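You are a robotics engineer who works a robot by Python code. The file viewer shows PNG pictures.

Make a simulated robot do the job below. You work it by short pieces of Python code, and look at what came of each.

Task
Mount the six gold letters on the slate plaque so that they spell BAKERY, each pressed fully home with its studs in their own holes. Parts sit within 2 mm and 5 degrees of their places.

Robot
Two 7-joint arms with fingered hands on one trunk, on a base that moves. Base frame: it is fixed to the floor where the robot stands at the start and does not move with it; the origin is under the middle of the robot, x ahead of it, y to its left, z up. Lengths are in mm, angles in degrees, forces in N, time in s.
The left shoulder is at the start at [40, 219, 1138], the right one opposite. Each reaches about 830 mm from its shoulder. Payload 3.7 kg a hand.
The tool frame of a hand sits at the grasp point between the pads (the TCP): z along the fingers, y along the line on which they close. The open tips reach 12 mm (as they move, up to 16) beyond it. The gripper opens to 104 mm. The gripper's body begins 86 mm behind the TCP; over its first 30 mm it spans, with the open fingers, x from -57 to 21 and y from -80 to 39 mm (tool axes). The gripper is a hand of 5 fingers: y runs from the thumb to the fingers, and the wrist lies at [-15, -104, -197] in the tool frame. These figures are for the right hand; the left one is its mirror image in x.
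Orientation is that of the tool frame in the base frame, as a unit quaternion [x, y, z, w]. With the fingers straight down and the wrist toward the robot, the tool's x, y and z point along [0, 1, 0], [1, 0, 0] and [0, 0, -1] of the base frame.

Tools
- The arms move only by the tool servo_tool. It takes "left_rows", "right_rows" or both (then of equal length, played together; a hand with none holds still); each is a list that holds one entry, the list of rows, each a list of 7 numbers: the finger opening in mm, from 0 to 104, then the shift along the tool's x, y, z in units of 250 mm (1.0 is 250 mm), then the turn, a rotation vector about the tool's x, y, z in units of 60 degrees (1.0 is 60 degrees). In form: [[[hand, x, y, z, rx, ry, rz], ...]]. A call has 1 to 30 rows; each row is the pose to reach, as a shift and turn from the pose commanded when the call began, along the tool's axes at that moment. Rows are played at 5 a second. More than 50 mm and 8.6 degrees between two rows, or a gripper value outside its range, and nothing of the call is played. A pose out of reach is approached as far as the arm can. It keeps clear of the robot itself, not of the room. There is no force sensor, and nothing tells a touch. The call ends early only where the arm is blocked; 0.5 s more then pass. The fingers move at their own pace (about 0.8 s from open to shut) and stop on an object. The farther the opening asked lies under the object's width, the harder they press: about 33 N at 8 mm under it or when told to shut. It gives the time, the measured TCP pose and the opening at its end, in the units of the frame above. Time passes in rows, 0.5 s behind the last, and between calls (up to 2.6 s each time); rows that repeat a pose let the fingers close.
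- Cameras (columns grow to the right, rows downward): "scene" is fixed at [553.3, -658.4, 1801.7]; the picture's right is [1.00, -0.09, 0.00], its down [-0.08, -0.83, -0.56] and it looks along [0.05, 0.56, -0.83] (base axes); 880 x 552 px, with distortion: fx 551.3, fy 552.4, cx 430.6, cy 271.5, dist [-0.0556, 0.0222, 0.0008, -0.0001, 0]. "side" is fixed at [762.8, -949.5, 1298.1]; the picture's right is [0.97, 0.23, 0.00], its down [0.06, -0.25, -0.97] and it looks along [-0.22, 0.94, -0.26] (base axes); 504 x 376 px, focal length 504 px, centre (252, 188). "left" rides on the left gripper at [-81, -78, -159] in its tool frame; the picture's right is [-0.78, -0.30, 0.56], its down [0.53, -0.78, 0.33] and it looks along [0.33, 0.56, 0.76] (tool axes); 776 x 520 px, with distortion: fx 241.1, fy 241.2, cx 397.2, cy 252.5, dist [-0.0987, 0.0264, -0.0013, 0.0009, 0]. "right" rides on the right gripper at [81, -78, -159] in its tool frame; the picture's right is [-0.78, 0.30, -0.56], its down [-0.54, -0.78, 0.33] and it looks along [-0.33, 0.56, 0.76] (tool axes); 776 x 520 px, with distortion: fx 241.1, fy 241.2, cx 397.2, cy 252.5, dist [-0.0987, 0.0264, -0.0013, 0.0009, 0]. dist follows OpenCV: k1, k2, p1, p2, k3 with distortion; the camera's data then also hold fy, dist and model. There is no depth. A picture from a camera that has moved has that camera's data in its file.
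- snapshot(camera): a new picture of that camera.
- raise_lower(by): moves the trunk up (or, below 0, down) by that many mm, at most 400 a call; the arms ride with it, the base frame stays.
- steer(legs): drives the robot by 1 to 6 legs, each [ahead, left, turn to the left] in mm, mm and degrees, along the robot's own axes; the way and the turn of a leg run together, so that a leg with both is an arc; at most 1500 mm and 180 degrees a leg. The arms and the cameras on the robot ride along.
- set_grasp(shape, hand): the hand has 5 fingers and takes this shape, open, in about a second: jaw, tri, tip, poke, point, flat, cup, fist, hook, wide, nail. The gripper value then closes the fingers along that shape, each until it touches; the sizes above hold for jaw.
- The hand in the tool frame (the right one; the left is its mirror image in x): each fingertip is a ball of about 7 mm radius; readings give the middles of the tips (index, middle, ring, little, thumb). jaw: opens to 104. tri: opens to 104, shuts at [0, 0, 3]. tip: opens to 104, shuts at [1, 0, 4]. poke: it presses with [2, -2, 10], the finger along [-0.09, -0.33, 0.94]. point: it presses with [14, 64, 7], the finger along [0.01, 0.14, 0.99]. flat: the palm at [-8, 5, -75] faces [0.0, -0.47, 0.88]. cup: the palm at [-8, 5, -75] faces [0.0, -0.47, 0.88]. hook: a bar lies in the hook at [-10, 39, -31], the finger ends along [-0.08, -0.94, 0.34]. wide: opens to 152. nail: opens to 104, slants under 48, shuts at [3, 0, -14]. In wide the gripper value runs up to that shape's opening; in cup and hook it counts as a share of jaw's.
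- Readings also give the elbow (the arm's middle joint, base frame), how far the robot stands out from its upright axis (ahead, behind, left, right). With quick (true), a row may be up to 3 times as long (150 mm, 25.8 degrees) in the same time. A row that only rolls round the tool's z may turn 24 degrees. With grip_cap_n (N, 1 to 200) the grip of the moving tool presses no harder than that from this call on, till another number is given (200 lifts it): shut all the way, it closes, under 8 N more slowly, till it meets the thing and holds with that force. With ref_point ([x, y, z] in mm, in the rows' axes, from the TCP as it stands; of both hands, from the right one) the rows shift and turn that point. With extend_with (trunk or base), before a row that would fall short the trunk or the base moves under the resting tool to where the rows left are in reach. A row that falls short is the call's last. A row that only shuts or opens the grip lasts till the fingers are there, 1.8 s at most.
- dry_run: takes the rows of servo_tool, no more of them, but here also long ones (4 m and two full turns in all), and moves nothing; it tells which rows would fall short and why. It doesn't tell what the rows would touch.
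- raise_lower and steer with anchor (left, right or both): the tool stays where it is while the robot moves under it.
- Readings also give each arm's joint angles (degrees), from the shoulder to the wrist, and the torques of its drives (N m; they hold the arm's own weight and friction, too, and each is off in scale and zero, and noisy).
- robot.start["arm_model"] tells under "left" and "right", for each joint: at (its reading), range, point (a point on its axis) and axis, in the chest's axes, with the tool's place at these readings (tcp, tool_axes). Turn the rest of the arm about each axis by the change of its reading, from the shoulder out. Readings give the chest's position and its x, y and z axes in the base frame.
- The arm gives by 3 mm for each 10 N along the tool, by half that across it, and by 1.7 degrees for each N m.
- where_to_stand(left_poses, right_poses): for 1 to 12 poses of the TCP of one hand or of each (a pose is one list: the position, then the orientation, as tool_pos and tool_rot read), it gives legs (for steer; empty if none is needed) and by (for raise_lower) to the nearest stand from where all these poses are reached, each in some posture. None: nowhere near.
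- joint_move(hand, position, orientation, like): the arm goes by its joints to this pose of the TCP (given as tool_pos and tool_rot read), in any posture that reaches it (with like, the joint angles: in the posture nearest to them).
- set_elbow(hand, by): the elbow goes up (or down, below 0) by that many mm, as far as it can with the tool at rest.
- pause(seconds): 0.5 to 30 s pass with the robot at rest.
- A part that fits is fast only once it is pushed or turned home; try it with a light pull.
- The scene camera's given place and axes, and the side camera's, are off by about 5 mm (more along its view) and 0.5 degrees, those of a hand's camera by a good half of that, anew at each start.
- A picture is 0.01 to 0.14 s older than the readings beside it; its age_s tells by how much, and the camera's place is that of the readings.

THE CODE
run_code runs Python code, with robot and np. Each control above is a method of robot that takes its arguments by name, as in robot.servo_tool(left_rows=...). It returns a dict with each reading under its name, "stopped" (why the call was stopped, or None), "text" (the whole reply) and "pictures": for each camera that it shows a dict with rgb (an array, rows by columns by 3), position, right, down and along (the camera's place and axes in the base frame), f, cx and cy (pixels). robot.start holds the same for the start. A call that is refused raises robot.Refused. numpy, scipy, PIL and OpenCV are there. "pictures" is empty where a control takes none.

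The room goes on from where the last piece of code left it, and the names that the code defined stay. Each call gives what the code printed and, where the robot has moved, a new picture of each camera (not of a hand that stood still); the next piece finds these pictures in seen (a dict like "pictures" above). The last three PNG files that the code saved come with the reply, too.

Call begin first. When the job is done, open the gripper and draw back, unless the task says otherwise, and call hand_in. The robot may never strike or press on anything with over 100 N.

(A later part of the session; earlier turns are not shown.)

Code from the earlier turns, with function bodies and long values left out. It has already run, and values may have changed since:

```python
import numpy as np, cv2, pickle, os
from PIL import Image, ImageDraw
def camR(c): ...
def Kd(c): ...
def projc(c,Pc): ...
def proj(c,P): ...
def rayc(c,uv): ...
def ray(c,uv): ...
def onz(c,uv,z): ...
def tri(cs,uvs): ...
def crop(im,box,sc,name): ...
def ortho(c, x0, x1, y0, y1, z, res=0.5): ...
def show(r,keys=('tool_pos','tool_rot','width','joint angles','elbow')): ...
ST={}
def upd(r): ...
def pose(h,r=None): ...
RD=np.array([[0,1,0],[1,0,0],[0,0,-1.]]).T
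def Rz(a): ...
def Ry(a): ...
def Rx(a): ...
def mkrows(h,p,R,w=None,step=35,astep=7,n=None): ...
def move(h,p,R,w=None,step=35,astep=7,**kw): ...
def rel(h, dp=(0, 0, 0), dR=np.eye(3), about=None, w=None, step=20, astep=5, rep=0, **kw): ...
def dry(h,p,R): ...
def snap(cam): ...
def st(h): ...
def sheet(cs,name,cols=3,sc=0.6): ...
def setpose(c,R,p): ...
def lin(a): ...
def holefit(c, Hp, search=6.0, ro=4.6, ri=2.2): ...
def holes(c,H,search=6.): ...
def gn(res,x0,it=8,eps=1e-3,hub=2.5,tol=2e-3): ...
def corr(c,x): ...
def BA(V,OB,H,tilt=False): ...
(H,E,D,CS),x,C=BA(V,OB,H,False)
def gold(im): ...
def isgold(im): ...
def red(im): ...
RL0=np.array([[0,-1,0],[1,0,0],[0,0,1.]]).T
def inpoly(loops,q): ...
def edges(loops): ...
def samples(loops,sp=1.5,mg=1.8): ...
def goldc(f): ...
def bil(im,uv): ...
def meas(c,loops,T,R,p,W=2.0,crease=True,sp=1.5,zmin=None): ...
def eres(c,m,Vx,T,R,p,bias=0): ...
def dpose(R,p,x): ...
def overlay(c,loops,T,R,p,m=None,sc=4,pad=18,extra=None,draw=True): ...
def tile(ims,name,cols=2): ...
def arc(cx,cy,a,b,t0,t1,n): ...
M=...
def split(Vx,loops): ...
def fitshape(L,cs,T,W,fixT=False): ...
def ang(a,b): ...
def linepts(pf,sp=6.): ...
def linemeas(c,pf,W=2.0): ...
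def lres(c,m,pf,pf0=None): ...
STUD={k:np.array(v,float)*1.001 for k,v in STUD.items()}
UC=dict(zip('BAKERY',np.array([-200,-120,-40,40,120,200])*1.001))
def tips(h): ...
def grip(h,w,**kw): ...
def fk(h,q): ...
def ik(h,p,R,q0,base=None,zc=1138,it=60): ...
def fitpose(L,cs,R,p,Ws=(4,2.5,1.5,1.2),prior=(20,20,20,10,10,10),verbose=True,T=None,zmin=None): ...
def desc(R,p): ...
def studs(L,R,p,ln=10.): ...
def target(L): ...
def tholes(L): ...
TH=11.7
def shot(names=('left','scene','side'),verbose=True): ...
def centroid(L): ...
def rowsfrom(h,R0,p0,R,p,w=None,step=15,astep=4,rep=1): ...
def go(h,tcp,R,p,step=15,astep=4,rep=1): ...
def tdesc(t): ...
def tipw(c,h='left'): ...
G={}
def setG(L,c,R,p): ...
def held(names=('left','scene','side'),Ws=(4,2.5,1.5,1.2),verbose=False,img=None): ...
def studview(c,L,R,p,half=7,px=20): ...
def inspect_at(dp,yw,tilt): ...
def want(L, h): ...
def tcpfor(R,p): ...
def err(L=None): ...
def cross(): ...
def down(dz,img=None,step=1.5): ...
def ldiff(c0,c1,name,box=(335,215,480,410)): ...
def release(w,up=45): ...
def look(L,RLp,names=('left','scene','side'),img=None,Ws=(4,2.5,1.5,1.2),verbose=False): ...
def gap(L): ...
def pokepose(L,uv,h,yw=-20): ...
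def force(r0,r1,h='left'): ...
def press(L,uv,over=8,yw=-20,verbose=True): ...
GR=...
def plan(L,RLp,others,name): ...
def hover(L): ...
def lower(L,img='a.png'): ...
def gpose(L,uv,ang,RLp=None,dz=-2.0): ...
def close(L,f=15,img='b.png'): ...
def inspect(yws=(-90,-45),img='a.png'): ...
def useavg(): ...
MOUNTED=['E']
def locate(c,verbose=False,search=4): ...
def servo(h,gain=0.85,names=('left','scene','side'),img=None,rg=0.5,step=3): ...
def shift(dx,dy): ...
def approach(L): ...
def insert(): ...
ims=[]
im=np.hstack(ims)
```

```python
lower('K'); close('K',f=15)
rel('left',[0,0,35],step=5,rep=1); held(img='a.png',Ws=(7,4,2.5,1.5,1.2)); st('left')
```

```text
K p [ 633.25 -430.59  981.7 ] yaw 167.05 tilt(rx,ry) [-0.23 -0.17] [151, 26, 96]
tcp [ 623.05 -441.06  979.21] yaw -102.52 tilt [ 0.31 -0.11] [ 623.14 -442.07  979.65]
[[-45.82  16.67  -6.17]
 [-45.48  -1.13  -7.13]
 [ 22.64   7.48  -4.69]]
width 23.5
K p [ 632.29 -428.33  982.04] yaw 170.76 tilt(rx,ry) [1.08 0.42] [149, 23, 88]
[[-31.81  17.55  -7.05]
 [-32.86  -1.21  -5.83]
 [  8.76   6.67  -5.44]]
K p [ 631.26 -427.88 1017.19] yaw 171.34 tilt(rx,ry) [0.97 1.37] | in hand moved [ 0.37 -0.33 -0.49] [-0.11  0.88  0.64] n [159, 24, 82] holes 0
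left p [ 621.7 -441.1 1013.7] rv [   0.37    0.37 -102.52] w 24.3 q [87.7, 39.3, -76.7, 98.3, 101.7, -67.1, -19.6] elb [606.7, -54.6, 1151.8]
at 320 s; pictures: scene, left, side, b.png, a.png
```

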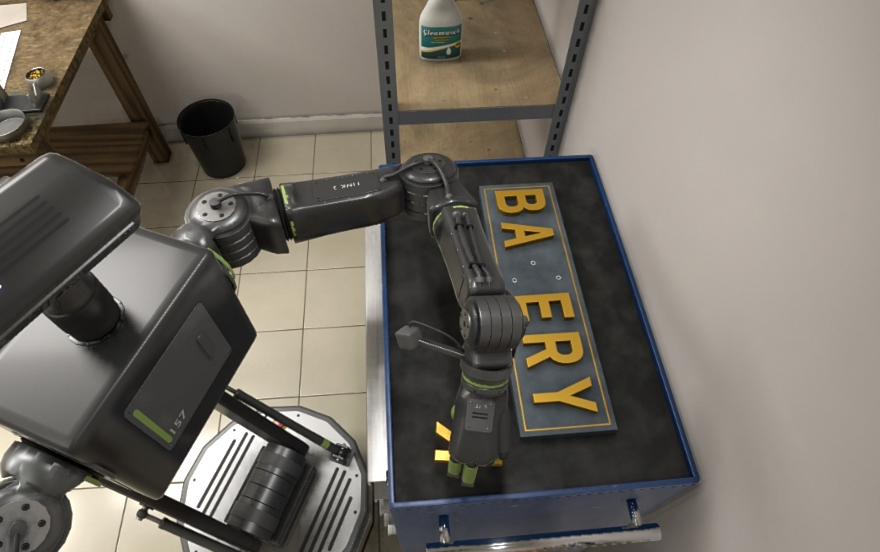

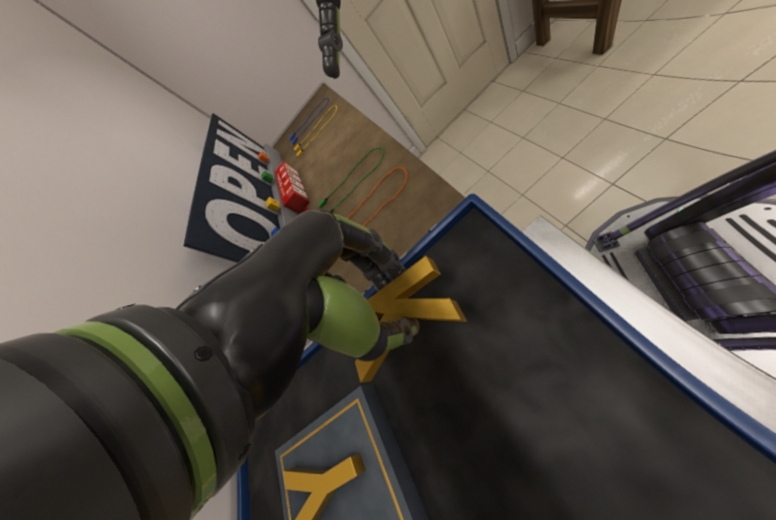

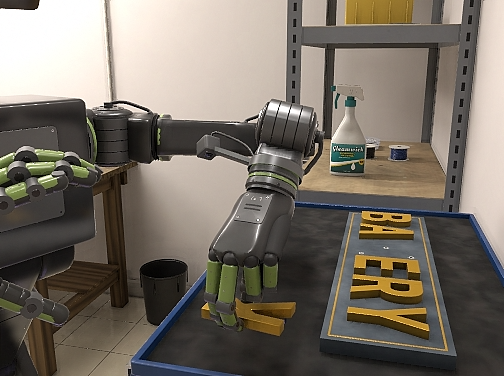

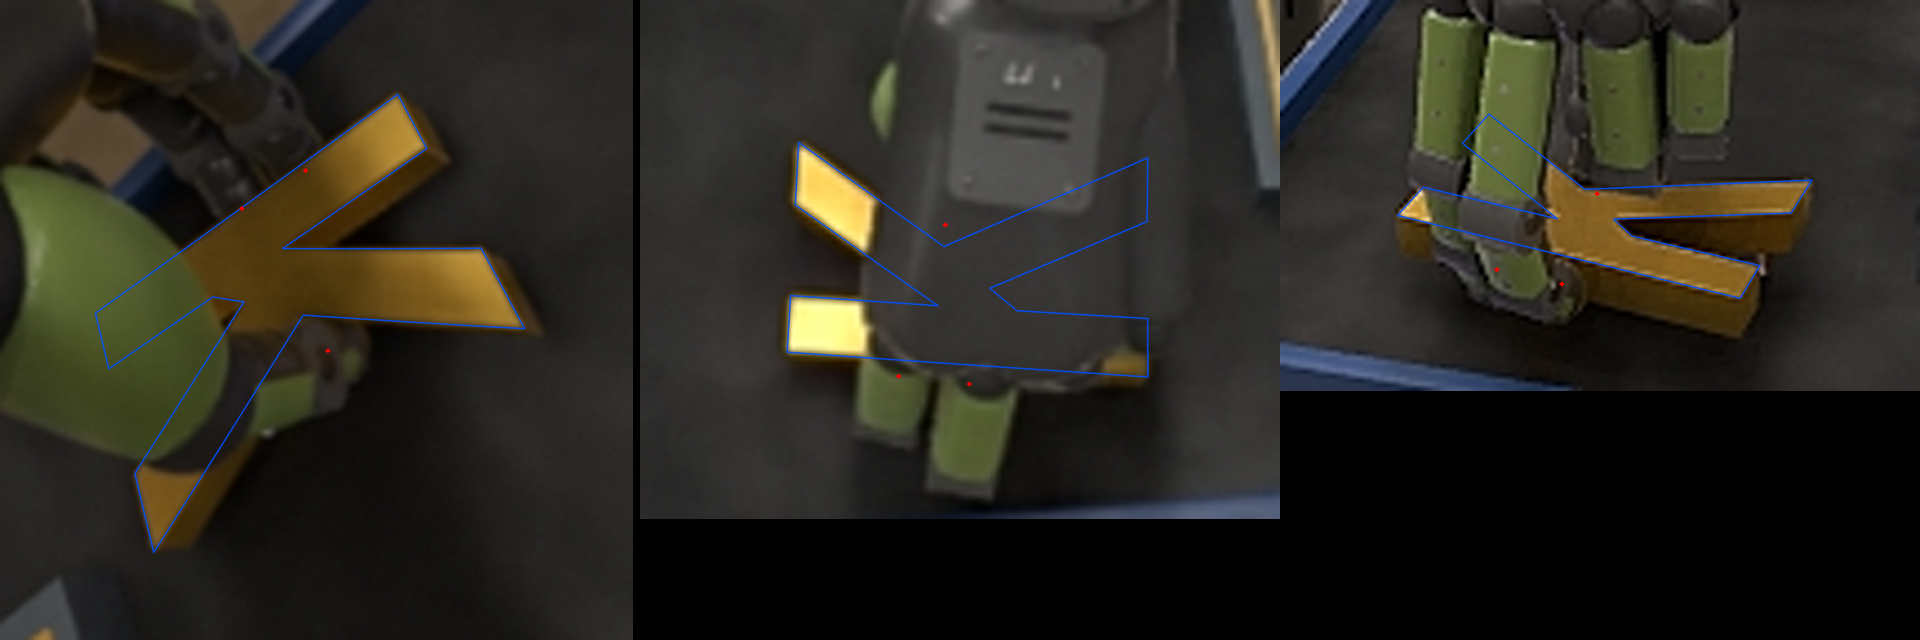

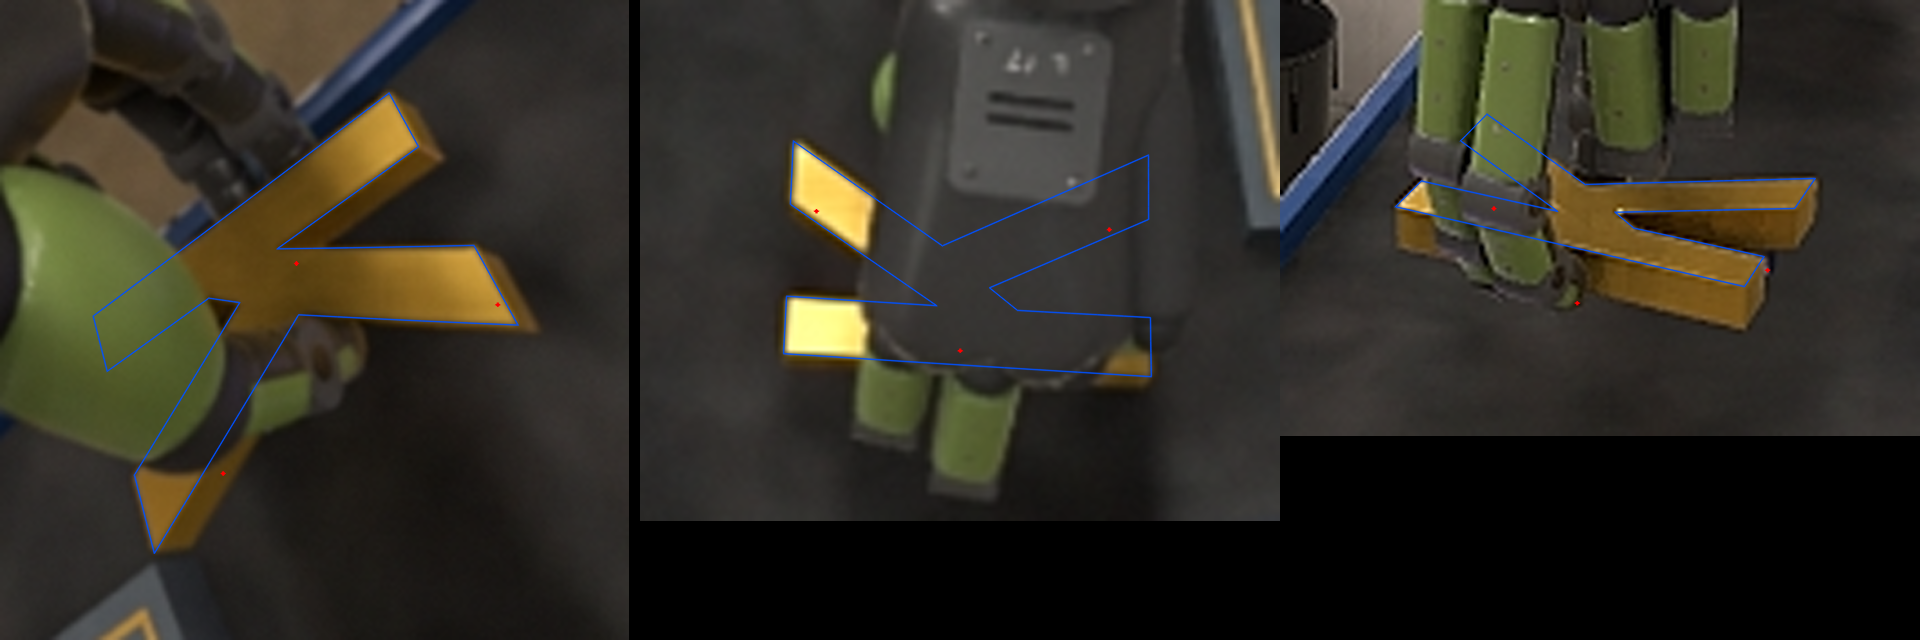

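```python
move('left',[640,-300,1020],Rz(-70)@RD,step=20,astep=5)
Rk=Rz(-64)@RL0; pk=np.array([640,-290,981.7])
Rt,pt=tcpfor(Rk,pk+[0,0,30]); t=dry('left',pt,Rt); print(t[:200]); assert t.startswith('every')
move('left',pt,Rt,step=20,astep=5); upd(robot.pause(seconds=0.5)); st('left'); held(img='a.png')
Rt,pt=tcpfor(Rk,pk+[0,0,6]); go('left',G['tcp'],Rt,pt,step=6); held()
```

```text
every row is in reach
left fingertips at the last pose, as now bent (base frame): [[677.0, -291.0, 1004.0], [669.0, -276.0, 1005.0], [643.0, -271.0, 1075.0], [638.0, -260.0, 1080.0], [636.0, -299.0, 1
left p [ 656.7 -290.8 1009.8] rv [ 1.3   0.   22.01] w 23.9 q [105.0, 44.2, -97.0, 121.9, 69.6, -108.4, 119.2] elb [595.1, -27.8, 1216.8]
K p [ 639.83 -290.85 1011.94] yaw -65.32 tilt(rx,ry) [-0.72 -0.18] | in hand moved [-0.53 -0.29  1.18] [-0.32 -0.09 -1.26] n [158, 36, 124] holes 1
K p [ 639.7  -291.07  986.95] yaw -63.90 tilt(rx,ry) [-0.02 -0.08] | in hand moved [-0.1  -0.21  0.34] [-0.12  0.01  0.01] n [155, 32, 139] holes 1
at 330 s; pictures: scene, left, side, a.png
```

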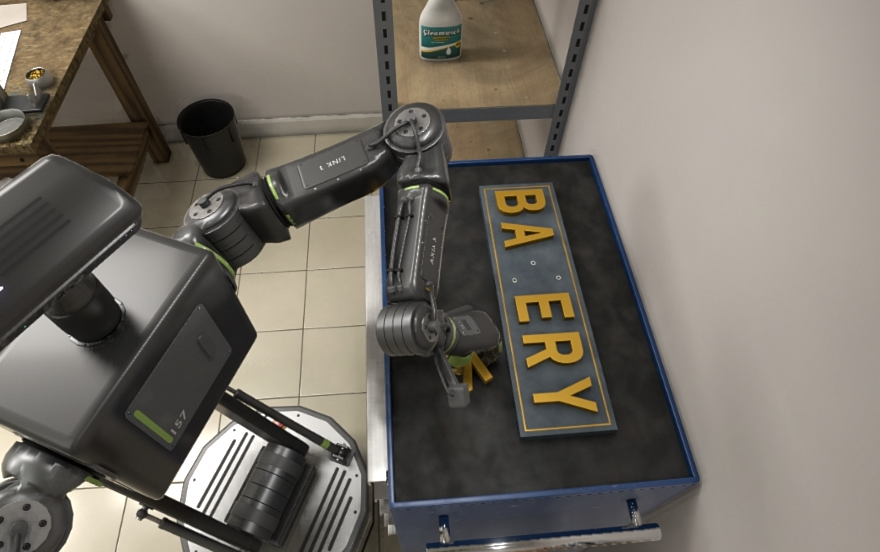

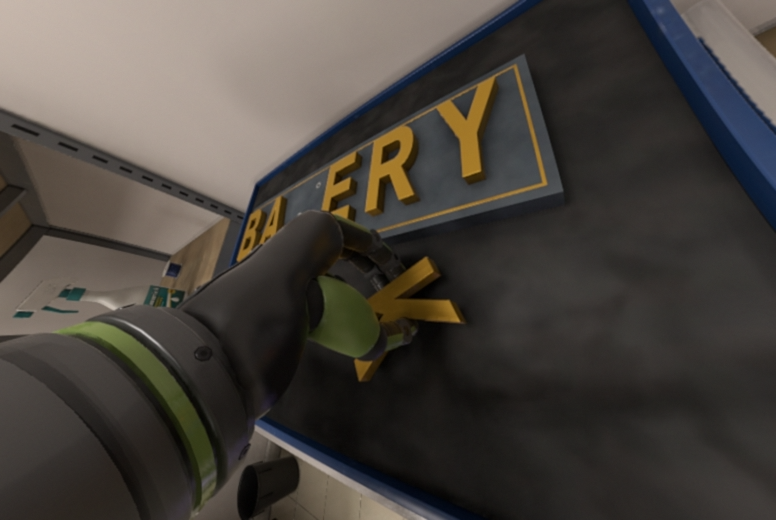

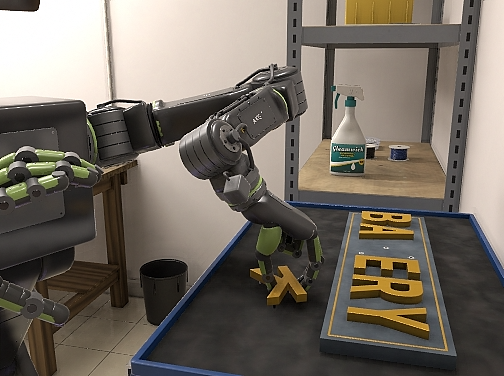

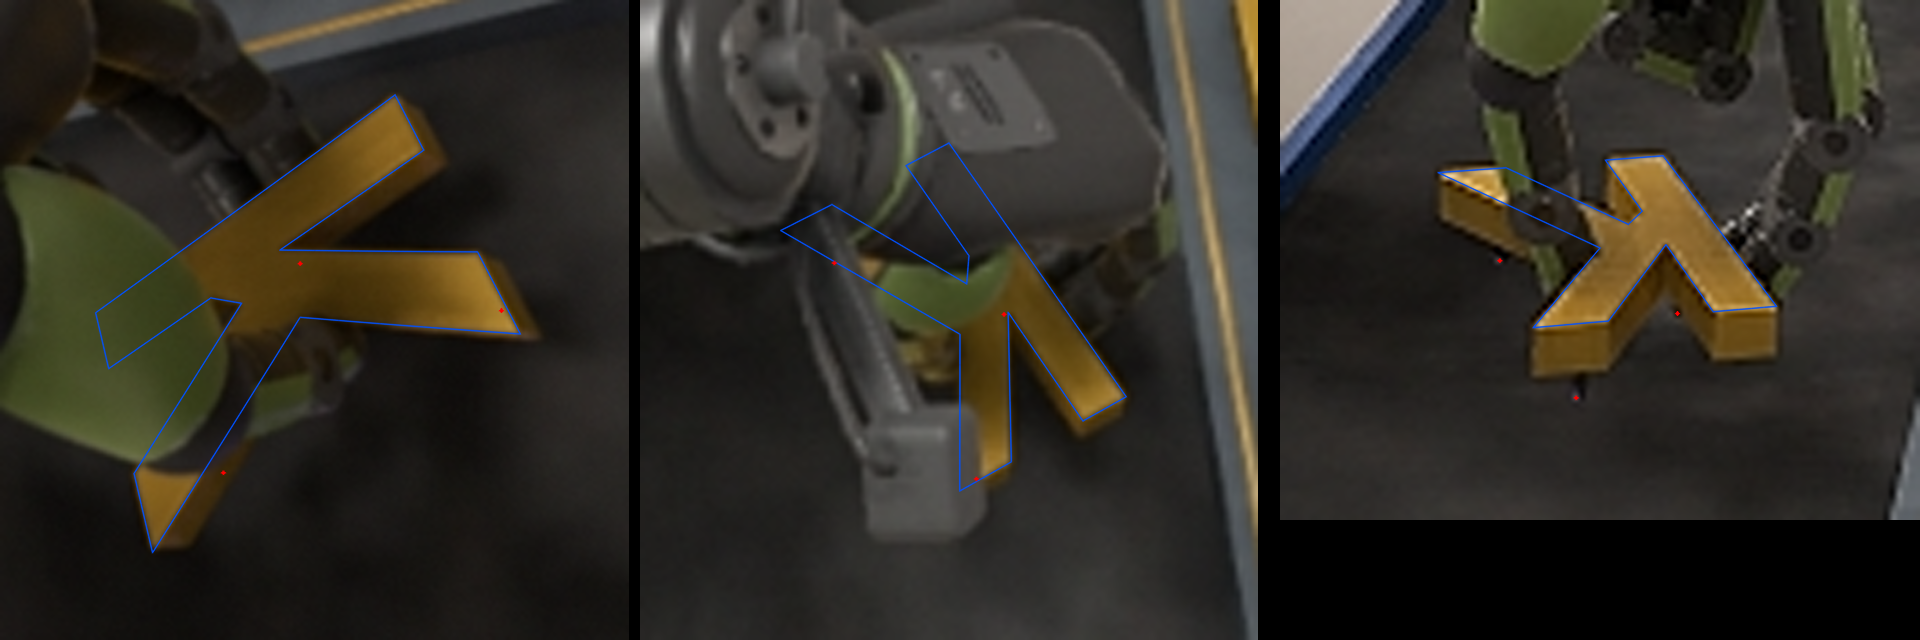

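```python
R0,p0=G['tcp']; go('left',G['tcp'],R0,p0+[0,0,-6],step=1.5,rep=2); held()
release(50,up=32); look('K',G['W']); st('left')
p0,_=pose('left'); move('left',[645,-290,1030],Rz(-60)@RD,w=54); st('left')
GR['K']=((-11,6.5),-90,37,54)
pg,Rg=gpose('K',*GR['K'][:2]); t=dry('left',pg+[0,0,45],Rg); print(t[:300])
```

```text
K p [ 639.95 -291.37  981.86] yaw -63.90 tilt(rx,ry) [-0.02 -0.11] | in hand moved [ 0.09  0.12 -0.15] [ 0.04 -0.04 -0.03] n [158, 31, 133] holes 2
width 50.8
K p [ 639.71 -291.3   981.84] yaw -63.62 tilt(rx,ry) [-0.02 -0.15] [163, 40, 172]
left p [ 655.1 -290.4 1012.5] rv [ 1.96  0.   23.51] w 50.8 q [114.7, 41.9, -108.4, 121.2, 74.8, -102.1, 122.6] elb [585.7, -37.0, 1258.2]
left p [ 646.6 -290.9 1027.5] rv [  0.17   0.   -59.98] w 53.7 q [112.8, 68.7, -102.3, 122.9, 88.3, -58.4, 22.3] elb [531.7, 92.4, 1208.0]
every row is in reach
left fingertips at the last pose, as now bent (base frame): [[618.0, -298.0, 1022.0], [626.0, -314.0, 1022.0], [670.0, -310.0, 1081.0], [675.0, -319.0, 1087.0], [683.0, -275.0, 1022.0]]
at 338 s; pictures: scene, left, side
```

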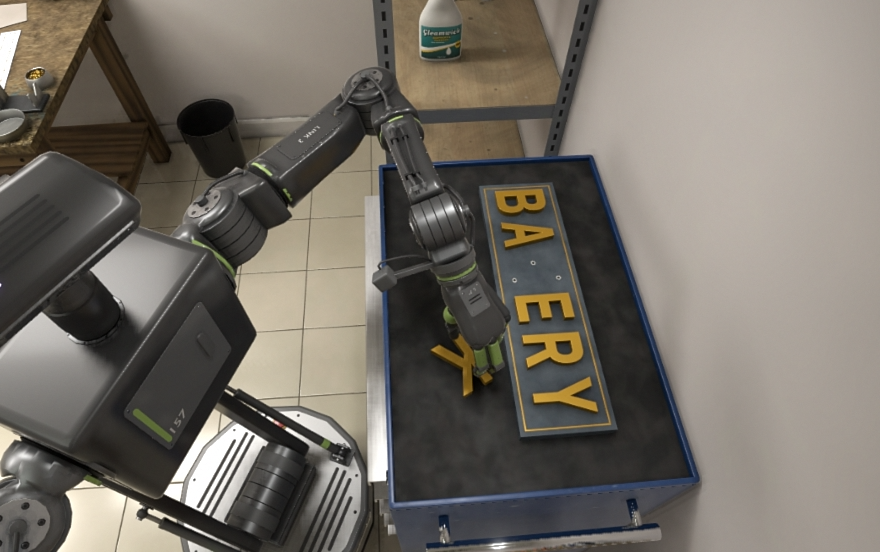

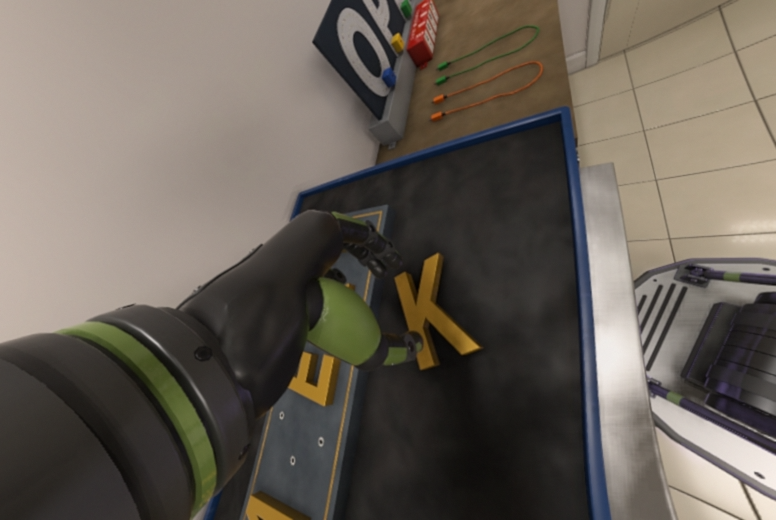

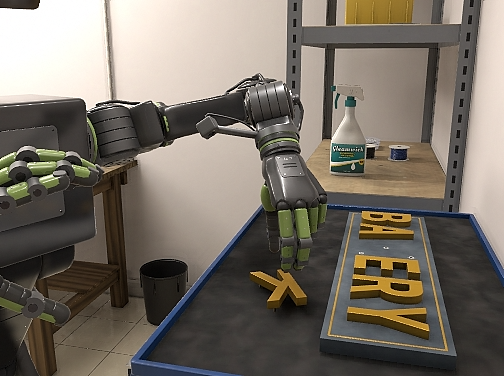

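```python
hover('K')
```

```text
K p [ 639.69 -291.08  981.64] yaw -63.65 tilt(rx,ry) [-0.47  0.4 ] [143, 33, 183]
K p [ 639.51 -291.04  981.63] yaw -63.59 tilt(rx,ry) [-0.38  0.21] [190, 22, 141]
tcp [ 652.61 -290.65  997.61] yaw -153.75 tilt [0.32 0.02] [ 652.43 -292.02  979.64]
left p [ 650.  -289.2  997.5] rv [   0.11    0.33 -153.85] w 53.7 q [98.5, 48.4, -95.5, 85.0, 132.3, -92.5, -90.7] elb [591.0, -7.8, 1189.5]
[[ 21.65  -2.98  12.43]
 [ 22.19  14.71  11.55]
 [-46.53   5.31  13.01]]
at 343 s; pictures: scene, left, side
```

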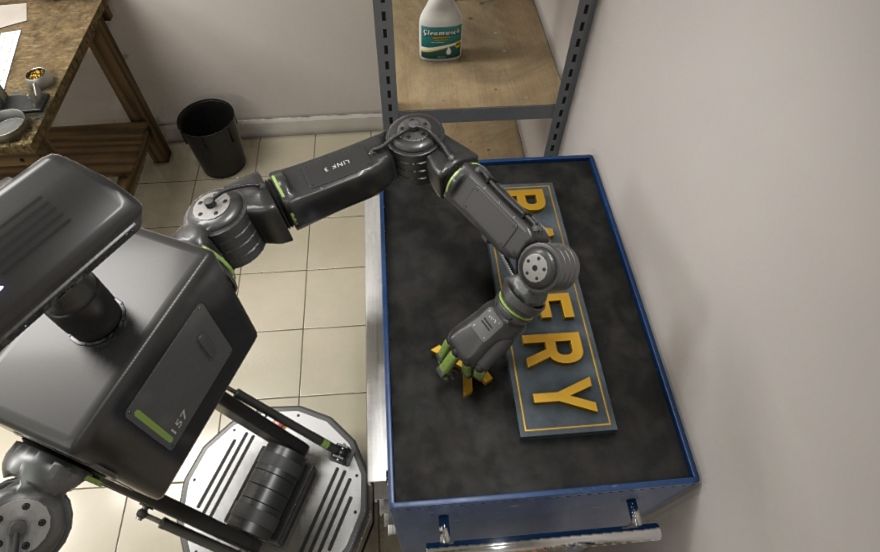

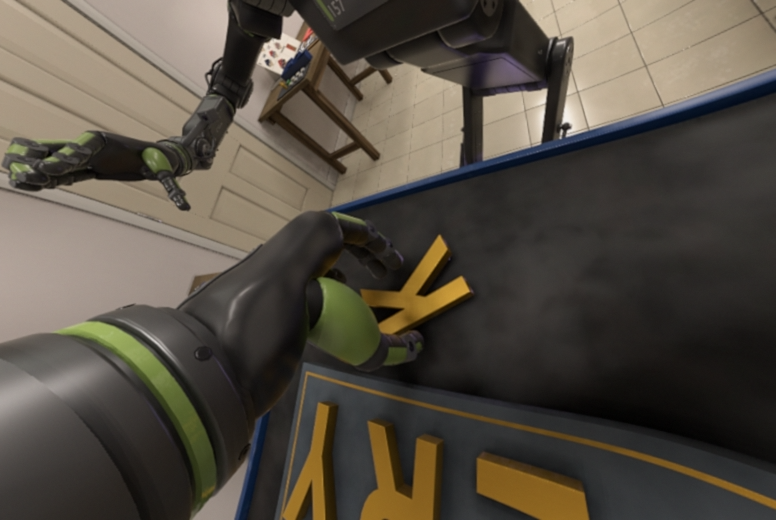

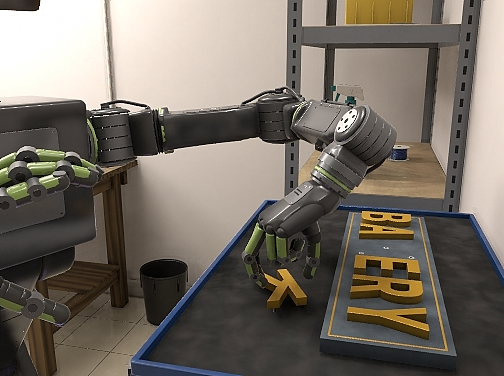

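```python
lower('K'); close('K',f=15)
rel('left',[0,0,35],step=5,rep=1); held(img='a.png',Ws=(7,4,2.5,1.5,1.2)); st('left')
```

```text
K p [ 639.29 -291.06  981.54] yaw -63.46 tilt(rx,ry) [-0.49 -0.03] [169, 15, 127]
tcp [ 652.09 -292.72  979.64] yaw -153.79 tilt [0.01 0.14] [ 652.26 -291.97  979.63]
[[ 22.74  -1.44  -5.29]
 [ 23.34  16.25  -6.15]
 [-45.42   7.05  -5.18]]
width 29.4
K p [ 638.97 -291.33  981.57] yaw -63.34 tilt(rx,ry) [-0.04 -0.44] [171, 21, 104]
[[ 10.37  -0.96  -6.09]
 [  9.39  15.45  -5.69]
 [-34.38   7.69  -5.54]]
K p [ 638.79 -291.11 1016.54] yaw -63.06 tilt(rx,ry) [-0.45 -0.45] | in hand moved [ 0.07 -0.31 -0.37] [-0.4  -0.02  0.31] n [157, 17, 100] holes 0
left p [ 648.6 -291.6 1013.6] rv [  -0.33    0.11 -153.76] w 29.4 q [98.9, 48.1, -93.2, 84.5, 132.8, -94.5, -89.3] elb [596.4, -10.1, 1190.1]
at 350 s; pictures: scene, left, side, b.png, a.png
```

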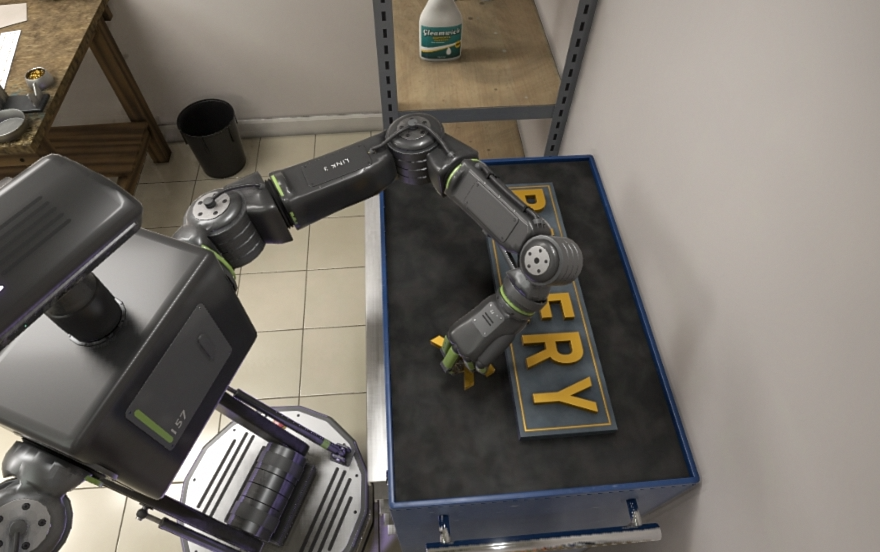

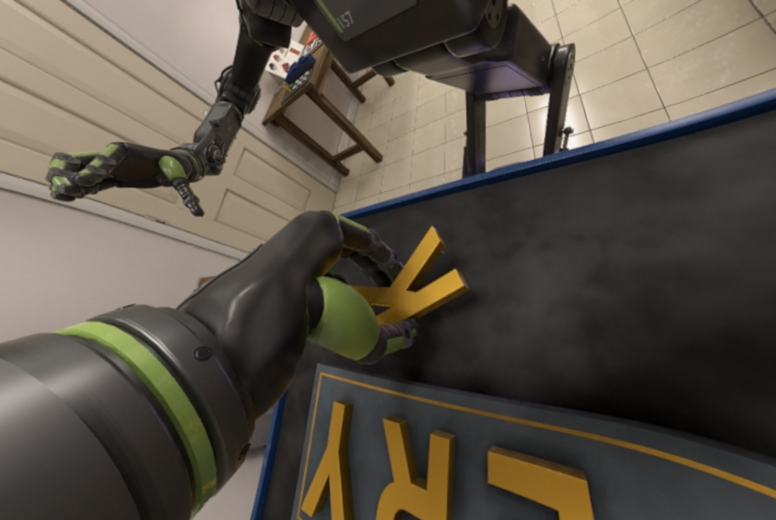

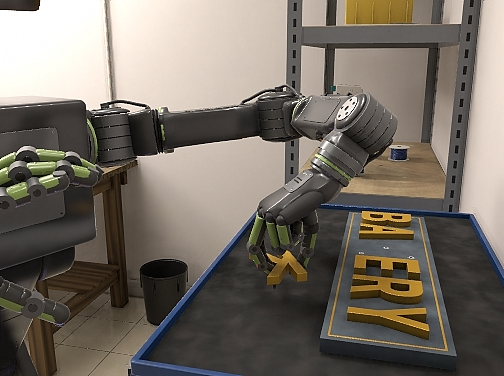

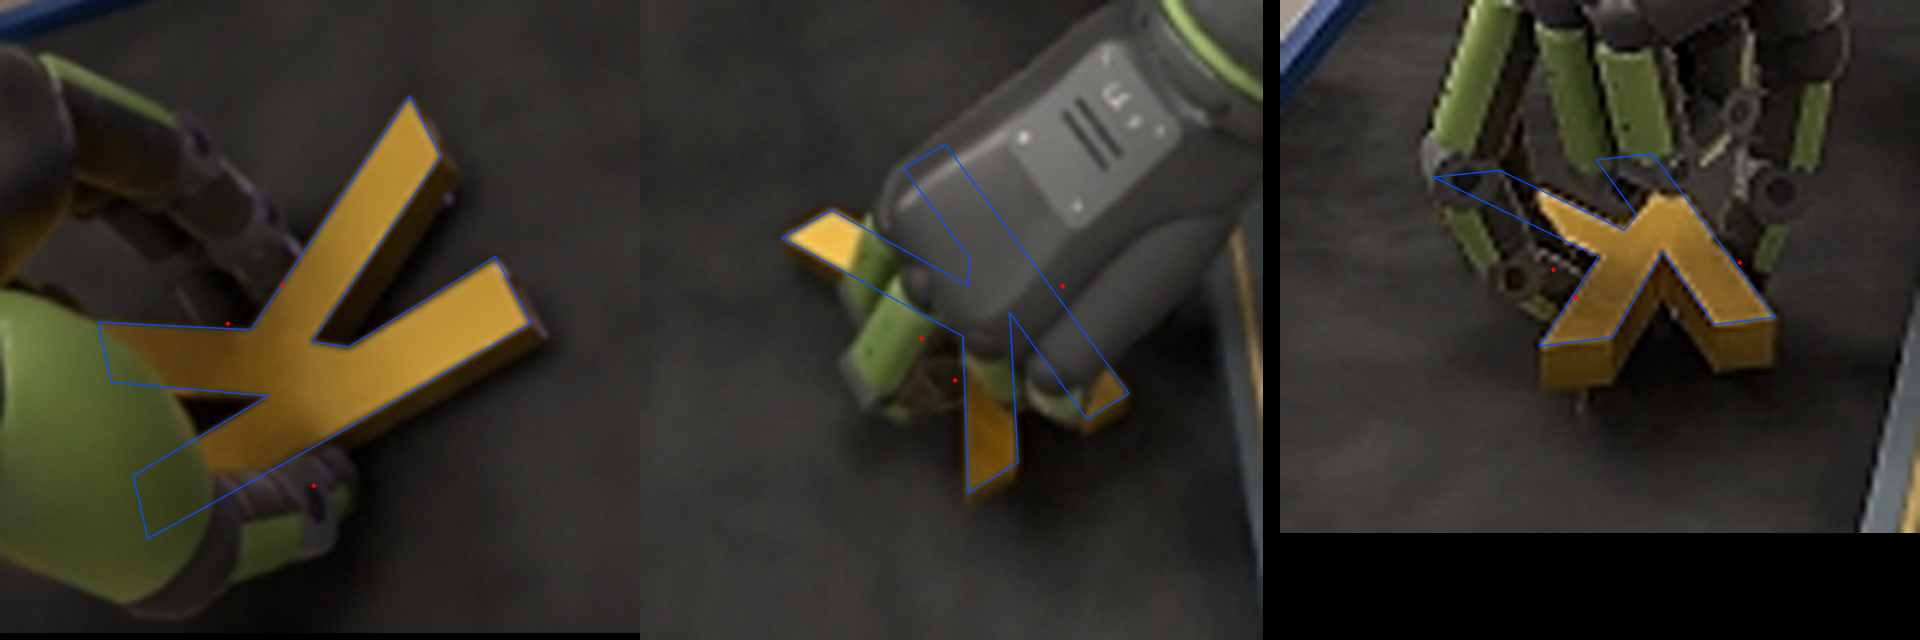

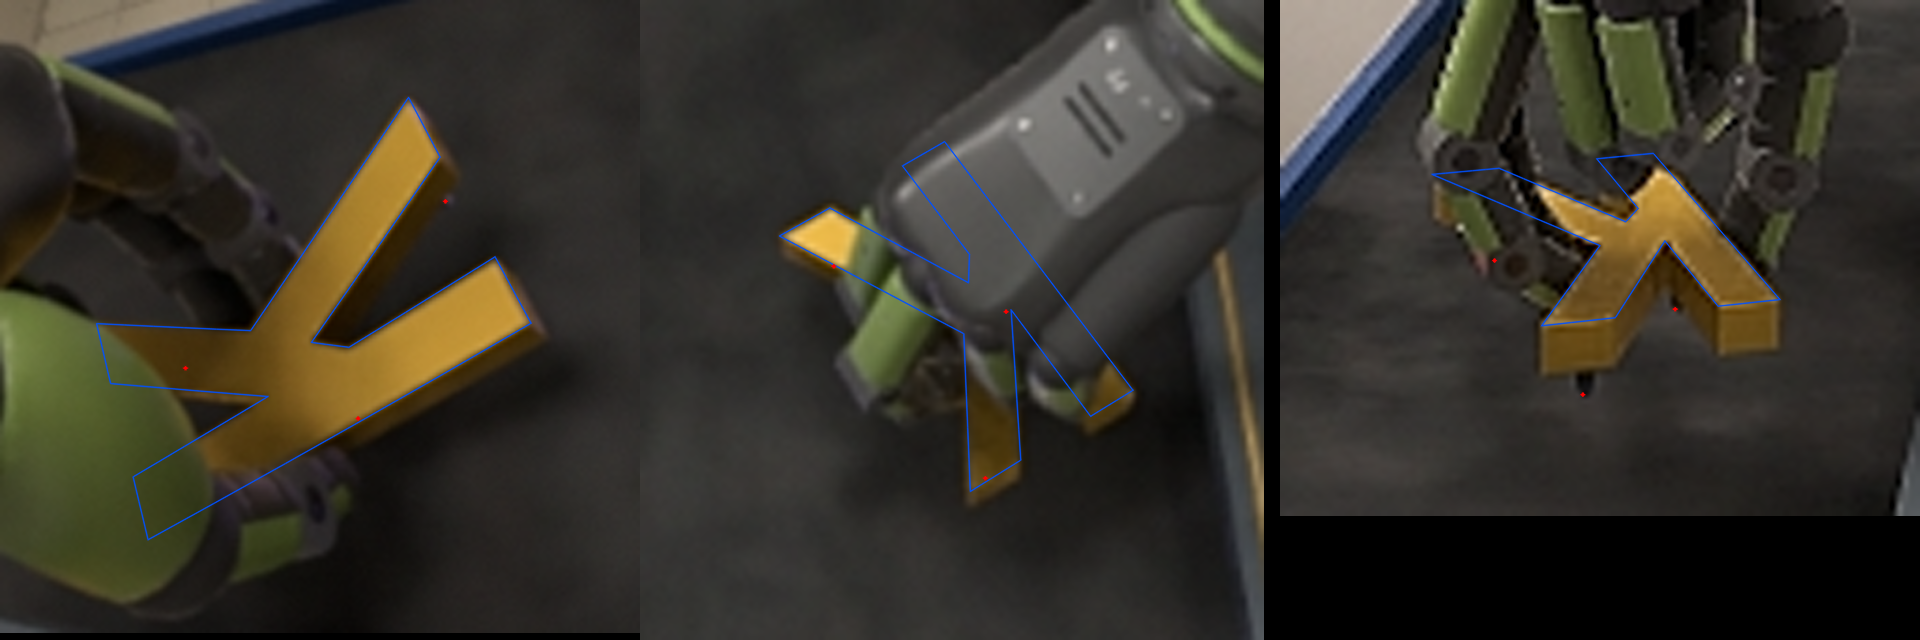

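```python
move('left',[645,-290,1040],Rz(-100)@RD,step=20,astep=5)
inspect(); Rt,pt=tcpfor(*want('K',50)); print(dry('left',pt,Rt)[:60])
```

```text
OFF right 4.911448123412905 0.13121419217949148 rn about the tool's z of: [30.0, -80.0]
trunk travel left (down, up): [-394.0, 78.0]
robot x, y, heading: [165.5, -297.6, -25.1]
stands out: [599.0, 347.0, 571.0, 351.0]
chest position: [167.9, -296.6, 1156.8]
chest axes: [[0.9048, -0.4258, -0.0022], [0.4258, 0.9048, -0.0015], [0.0027, 0.0004, 1.0]]
K p [ 638.1  -297.48 1166.08] yaw -1.33 tilt(rx,ry) [-14.52  12.9 ] | in hand moved [-0.04  0.23  0.05] [ 0.19  1.2  -0.35] n [150, 111, 88, 49] holes 0
K p [ 636.35 -300.1  1167.72] yaw 45.63 tilt(rx,ry) [-15.49  12.99] | in hand moved [ 0.36  0.14 -0.44] [0.15 0.21 0.03] n [123, 112, 59, 43] holes 2
every row is in reach
left fingertips at the last pose, as n
at 365 s; pictures: scene, right, left, side, a.png
```

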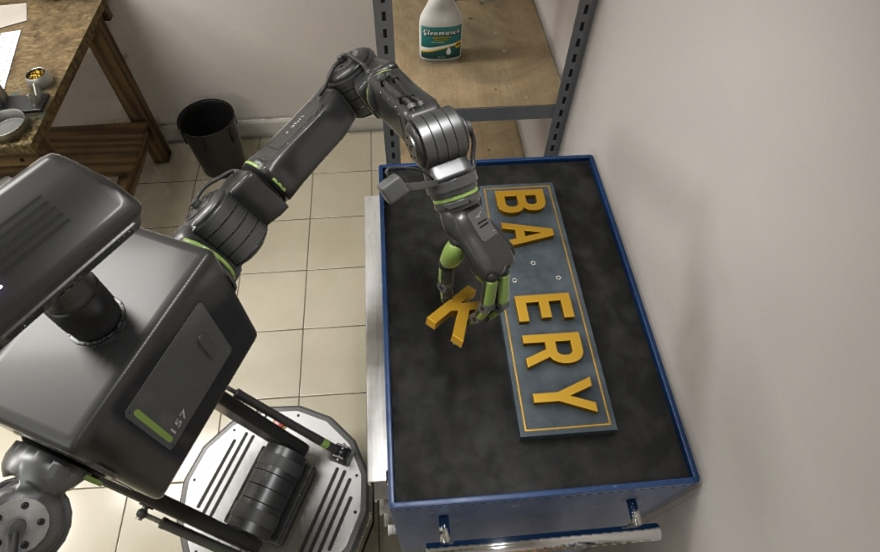

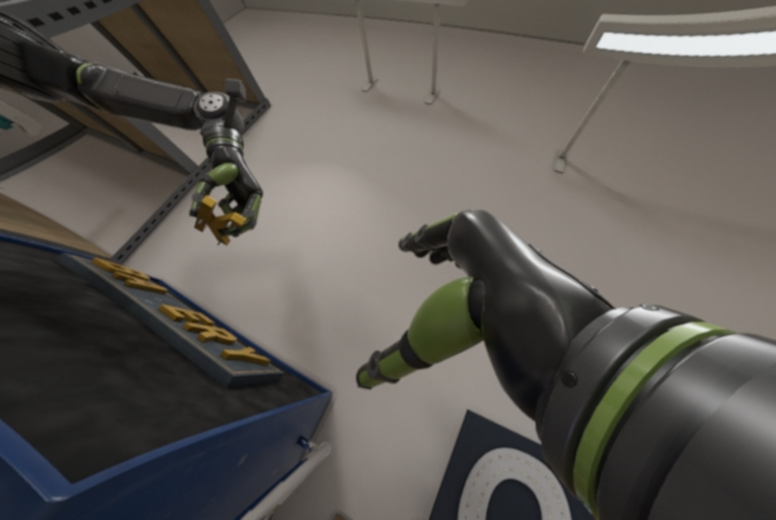

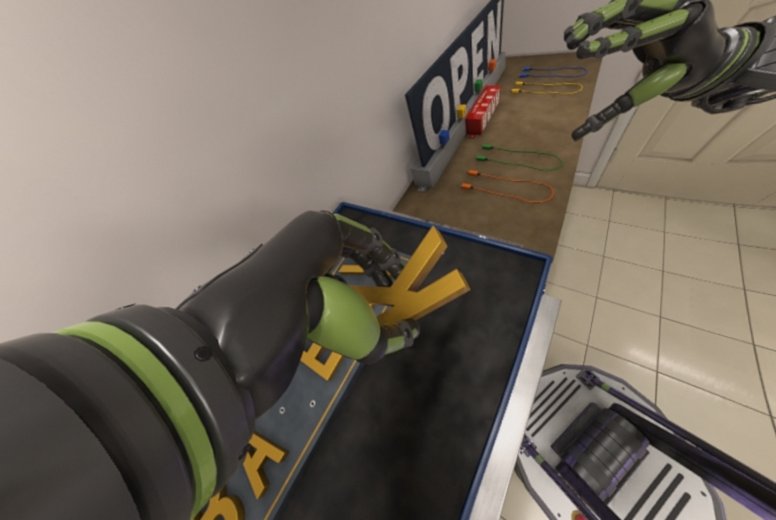

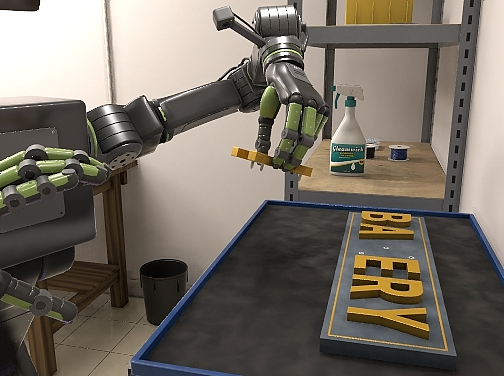

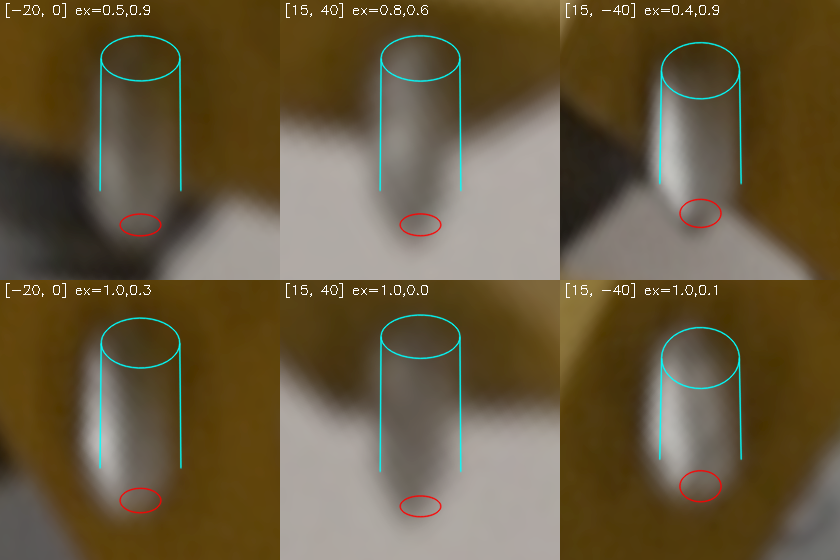

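```python
STUD['K'][:,0]-=0.4; UC['K']+=0.4
def approach(L):
    Rt,pt=tcpfor(*want(L,55)); t=dry('left',pt,Rt); assert t.startswith('every'),t
    move('left',pt,Rt,step=20,astep=5); upd(robot.pause(seconds=0.5)); held(verbose=True); st('left')
    servo(28,1,rg=0.8,step=8); servo(15,0.8,step=4)
    for h in (8,4,2.5): e=servo(h,0.6,rg=0.4)
    for k in range(4):
        if np.abs(e[:,:2]).max()<0.9 and np.ptp(e[:,2])<0.9: break
        e=servo(2.5,0.5,rg=0.35)
    cross(); tile([overlay(c,M[L],TH,*G['W'],None,sc=None,pad=25,extra=[(studs(L,*G['W']),(255,0,0))]) for c in G['cs']],'a.png',3)
approach('K')
```

```text
loc left holes 2 lines 23 letters [('E', 30), ('R', 107), ('B', 52), ('Y', 80), ('A', 62)] dx [ 0.7  -1.55  0.47  0.13  0.08 -0.05  0.14] sd [0.11 0.07 0.14]
 fit K [('left', 155, 0.2, [0.0, -0.0, -0.07]), ('scene', 74, 0.26, [-0.0, -0.02, 0.04]), ('side', 50, 0.17, [0.01, -0.01, 0.05])] sd [0.07 0.05 0.08 0.14 0.09 0.06]
K p [ 797.44 -124.35 1057.53] yaw -0.56 tilt(rx,ry) [-0.88  0.07] | in hand moved [-1.21  0.43  0.96] [-0.76  0.23  0.55] n [155, 74, 50] holes 2
left p [ 804.7 -114.  1055.7] rv [ -0.18  -1.45 -91.94] w 29.1 q [109.5, 66.0, -100.9, 62.5, 129.1, -85.5, -69.3] elb [540.1, 78.0, 1200.8]
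K p [ 796.24 -124.06 1029.75] yaw -2.56 tilt(rx,ry) [0.61 0.51] | in hand moved [ 0.31  0.06 -0.04] [ 0.63  0.37 -1.43] n [158, 73, 53] holes 2
   stud tips - holes [[0.58, 0.75, 28.34], [-0.27, -0.15, 27.61], [-0.13, 1.84, 28.36]]
K p [ 795.79 -125.09 1015.46] yaw -0.25 tilt(rx,ry) [-0.45 -1.23] | in hand moved [-0.12  0.15 -0.02] [-0.97 -1.29  1.79] n [187, 71, 73] holes 0
   stud tips - holes [[-0.04, -0.67, 13.69], [0.56, 0.01, 14.83], [0.63, -1.23, 13.11]]
K p [ 795.27 -124.68 1010.83] yaw -2.01 tilt(rx,ry) [-0.09  0.42] | in hand moved [-0.19 -0.15  0.08] [ 0.35  0.91 -1.28] n [182, 82, 72] holes 0
   stud tips - holes [[-0.55, -0.13, 9.18], [-1.04, -0.67, 8.96], [-0.93, 0.57, 9.54]]
K p [ 794.96 -124.07 1005.61] yaw -1.57 tilt(rx,ry) [-0.18  0.45] | in hand moved [ 0.06 -0.05 -0.1 ] [-0.09  0.02 -0.05] n [175, 80, 70] holes 0
   stud tips - holes [[-1.04, 0.45, 3.93], [-1.25, 0.22, 3.74], [-1.16, 0.82, 4.36]]
K p [ 795.19 -124.02 1003.8 ] yaw -1.59 tilt(rx,ry) [-0.03 -0.03] | in hand moved [ 0.01 -0.    0.01] [0.22 0.02 0.02] n [186, 80, 64] holes 0
   stud tips - holes [[-0.61, 0.56, 2.17], [-0.84, 0.31, 2.22], [-0.75, 0.95, 2.17]]
K p [ 795.4  -124.79 1004.29] yaw -1.53 tilt(rx,ry) [-0.09 -0.08] | in hand moved [-0.06  0.05  0.05] [-0.01  0.    0.06] n [182, 78, 72] holes 0
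   stud tips - holes [[-0.41, -0.23, 2.65], [-0.6, -0.44, 2.75], [-0.51, 0.12, 2.64]]
   x ['left'] p [ 795.75 -125.18 1003.48] yaw -1.52 tilt(rx,ry) [-0.25 -0.11] [[-0.05, -0.68, 1.78], [-0.23, -0.88, 2.01], [-0.14, -0.34, 1.85]]
   x ['scene', 'side'] p [ 795.53 -125.25 1004.91] yaw -1.55 tilt(rx,ry) [-0.14  0.06] [[-0.32, -0.71, 3.25], [-0.52, -0.94, 3.29], [-0.44, -0.35, 3.37]]
at 376 s; pictures: scene, left, side, a.png
```

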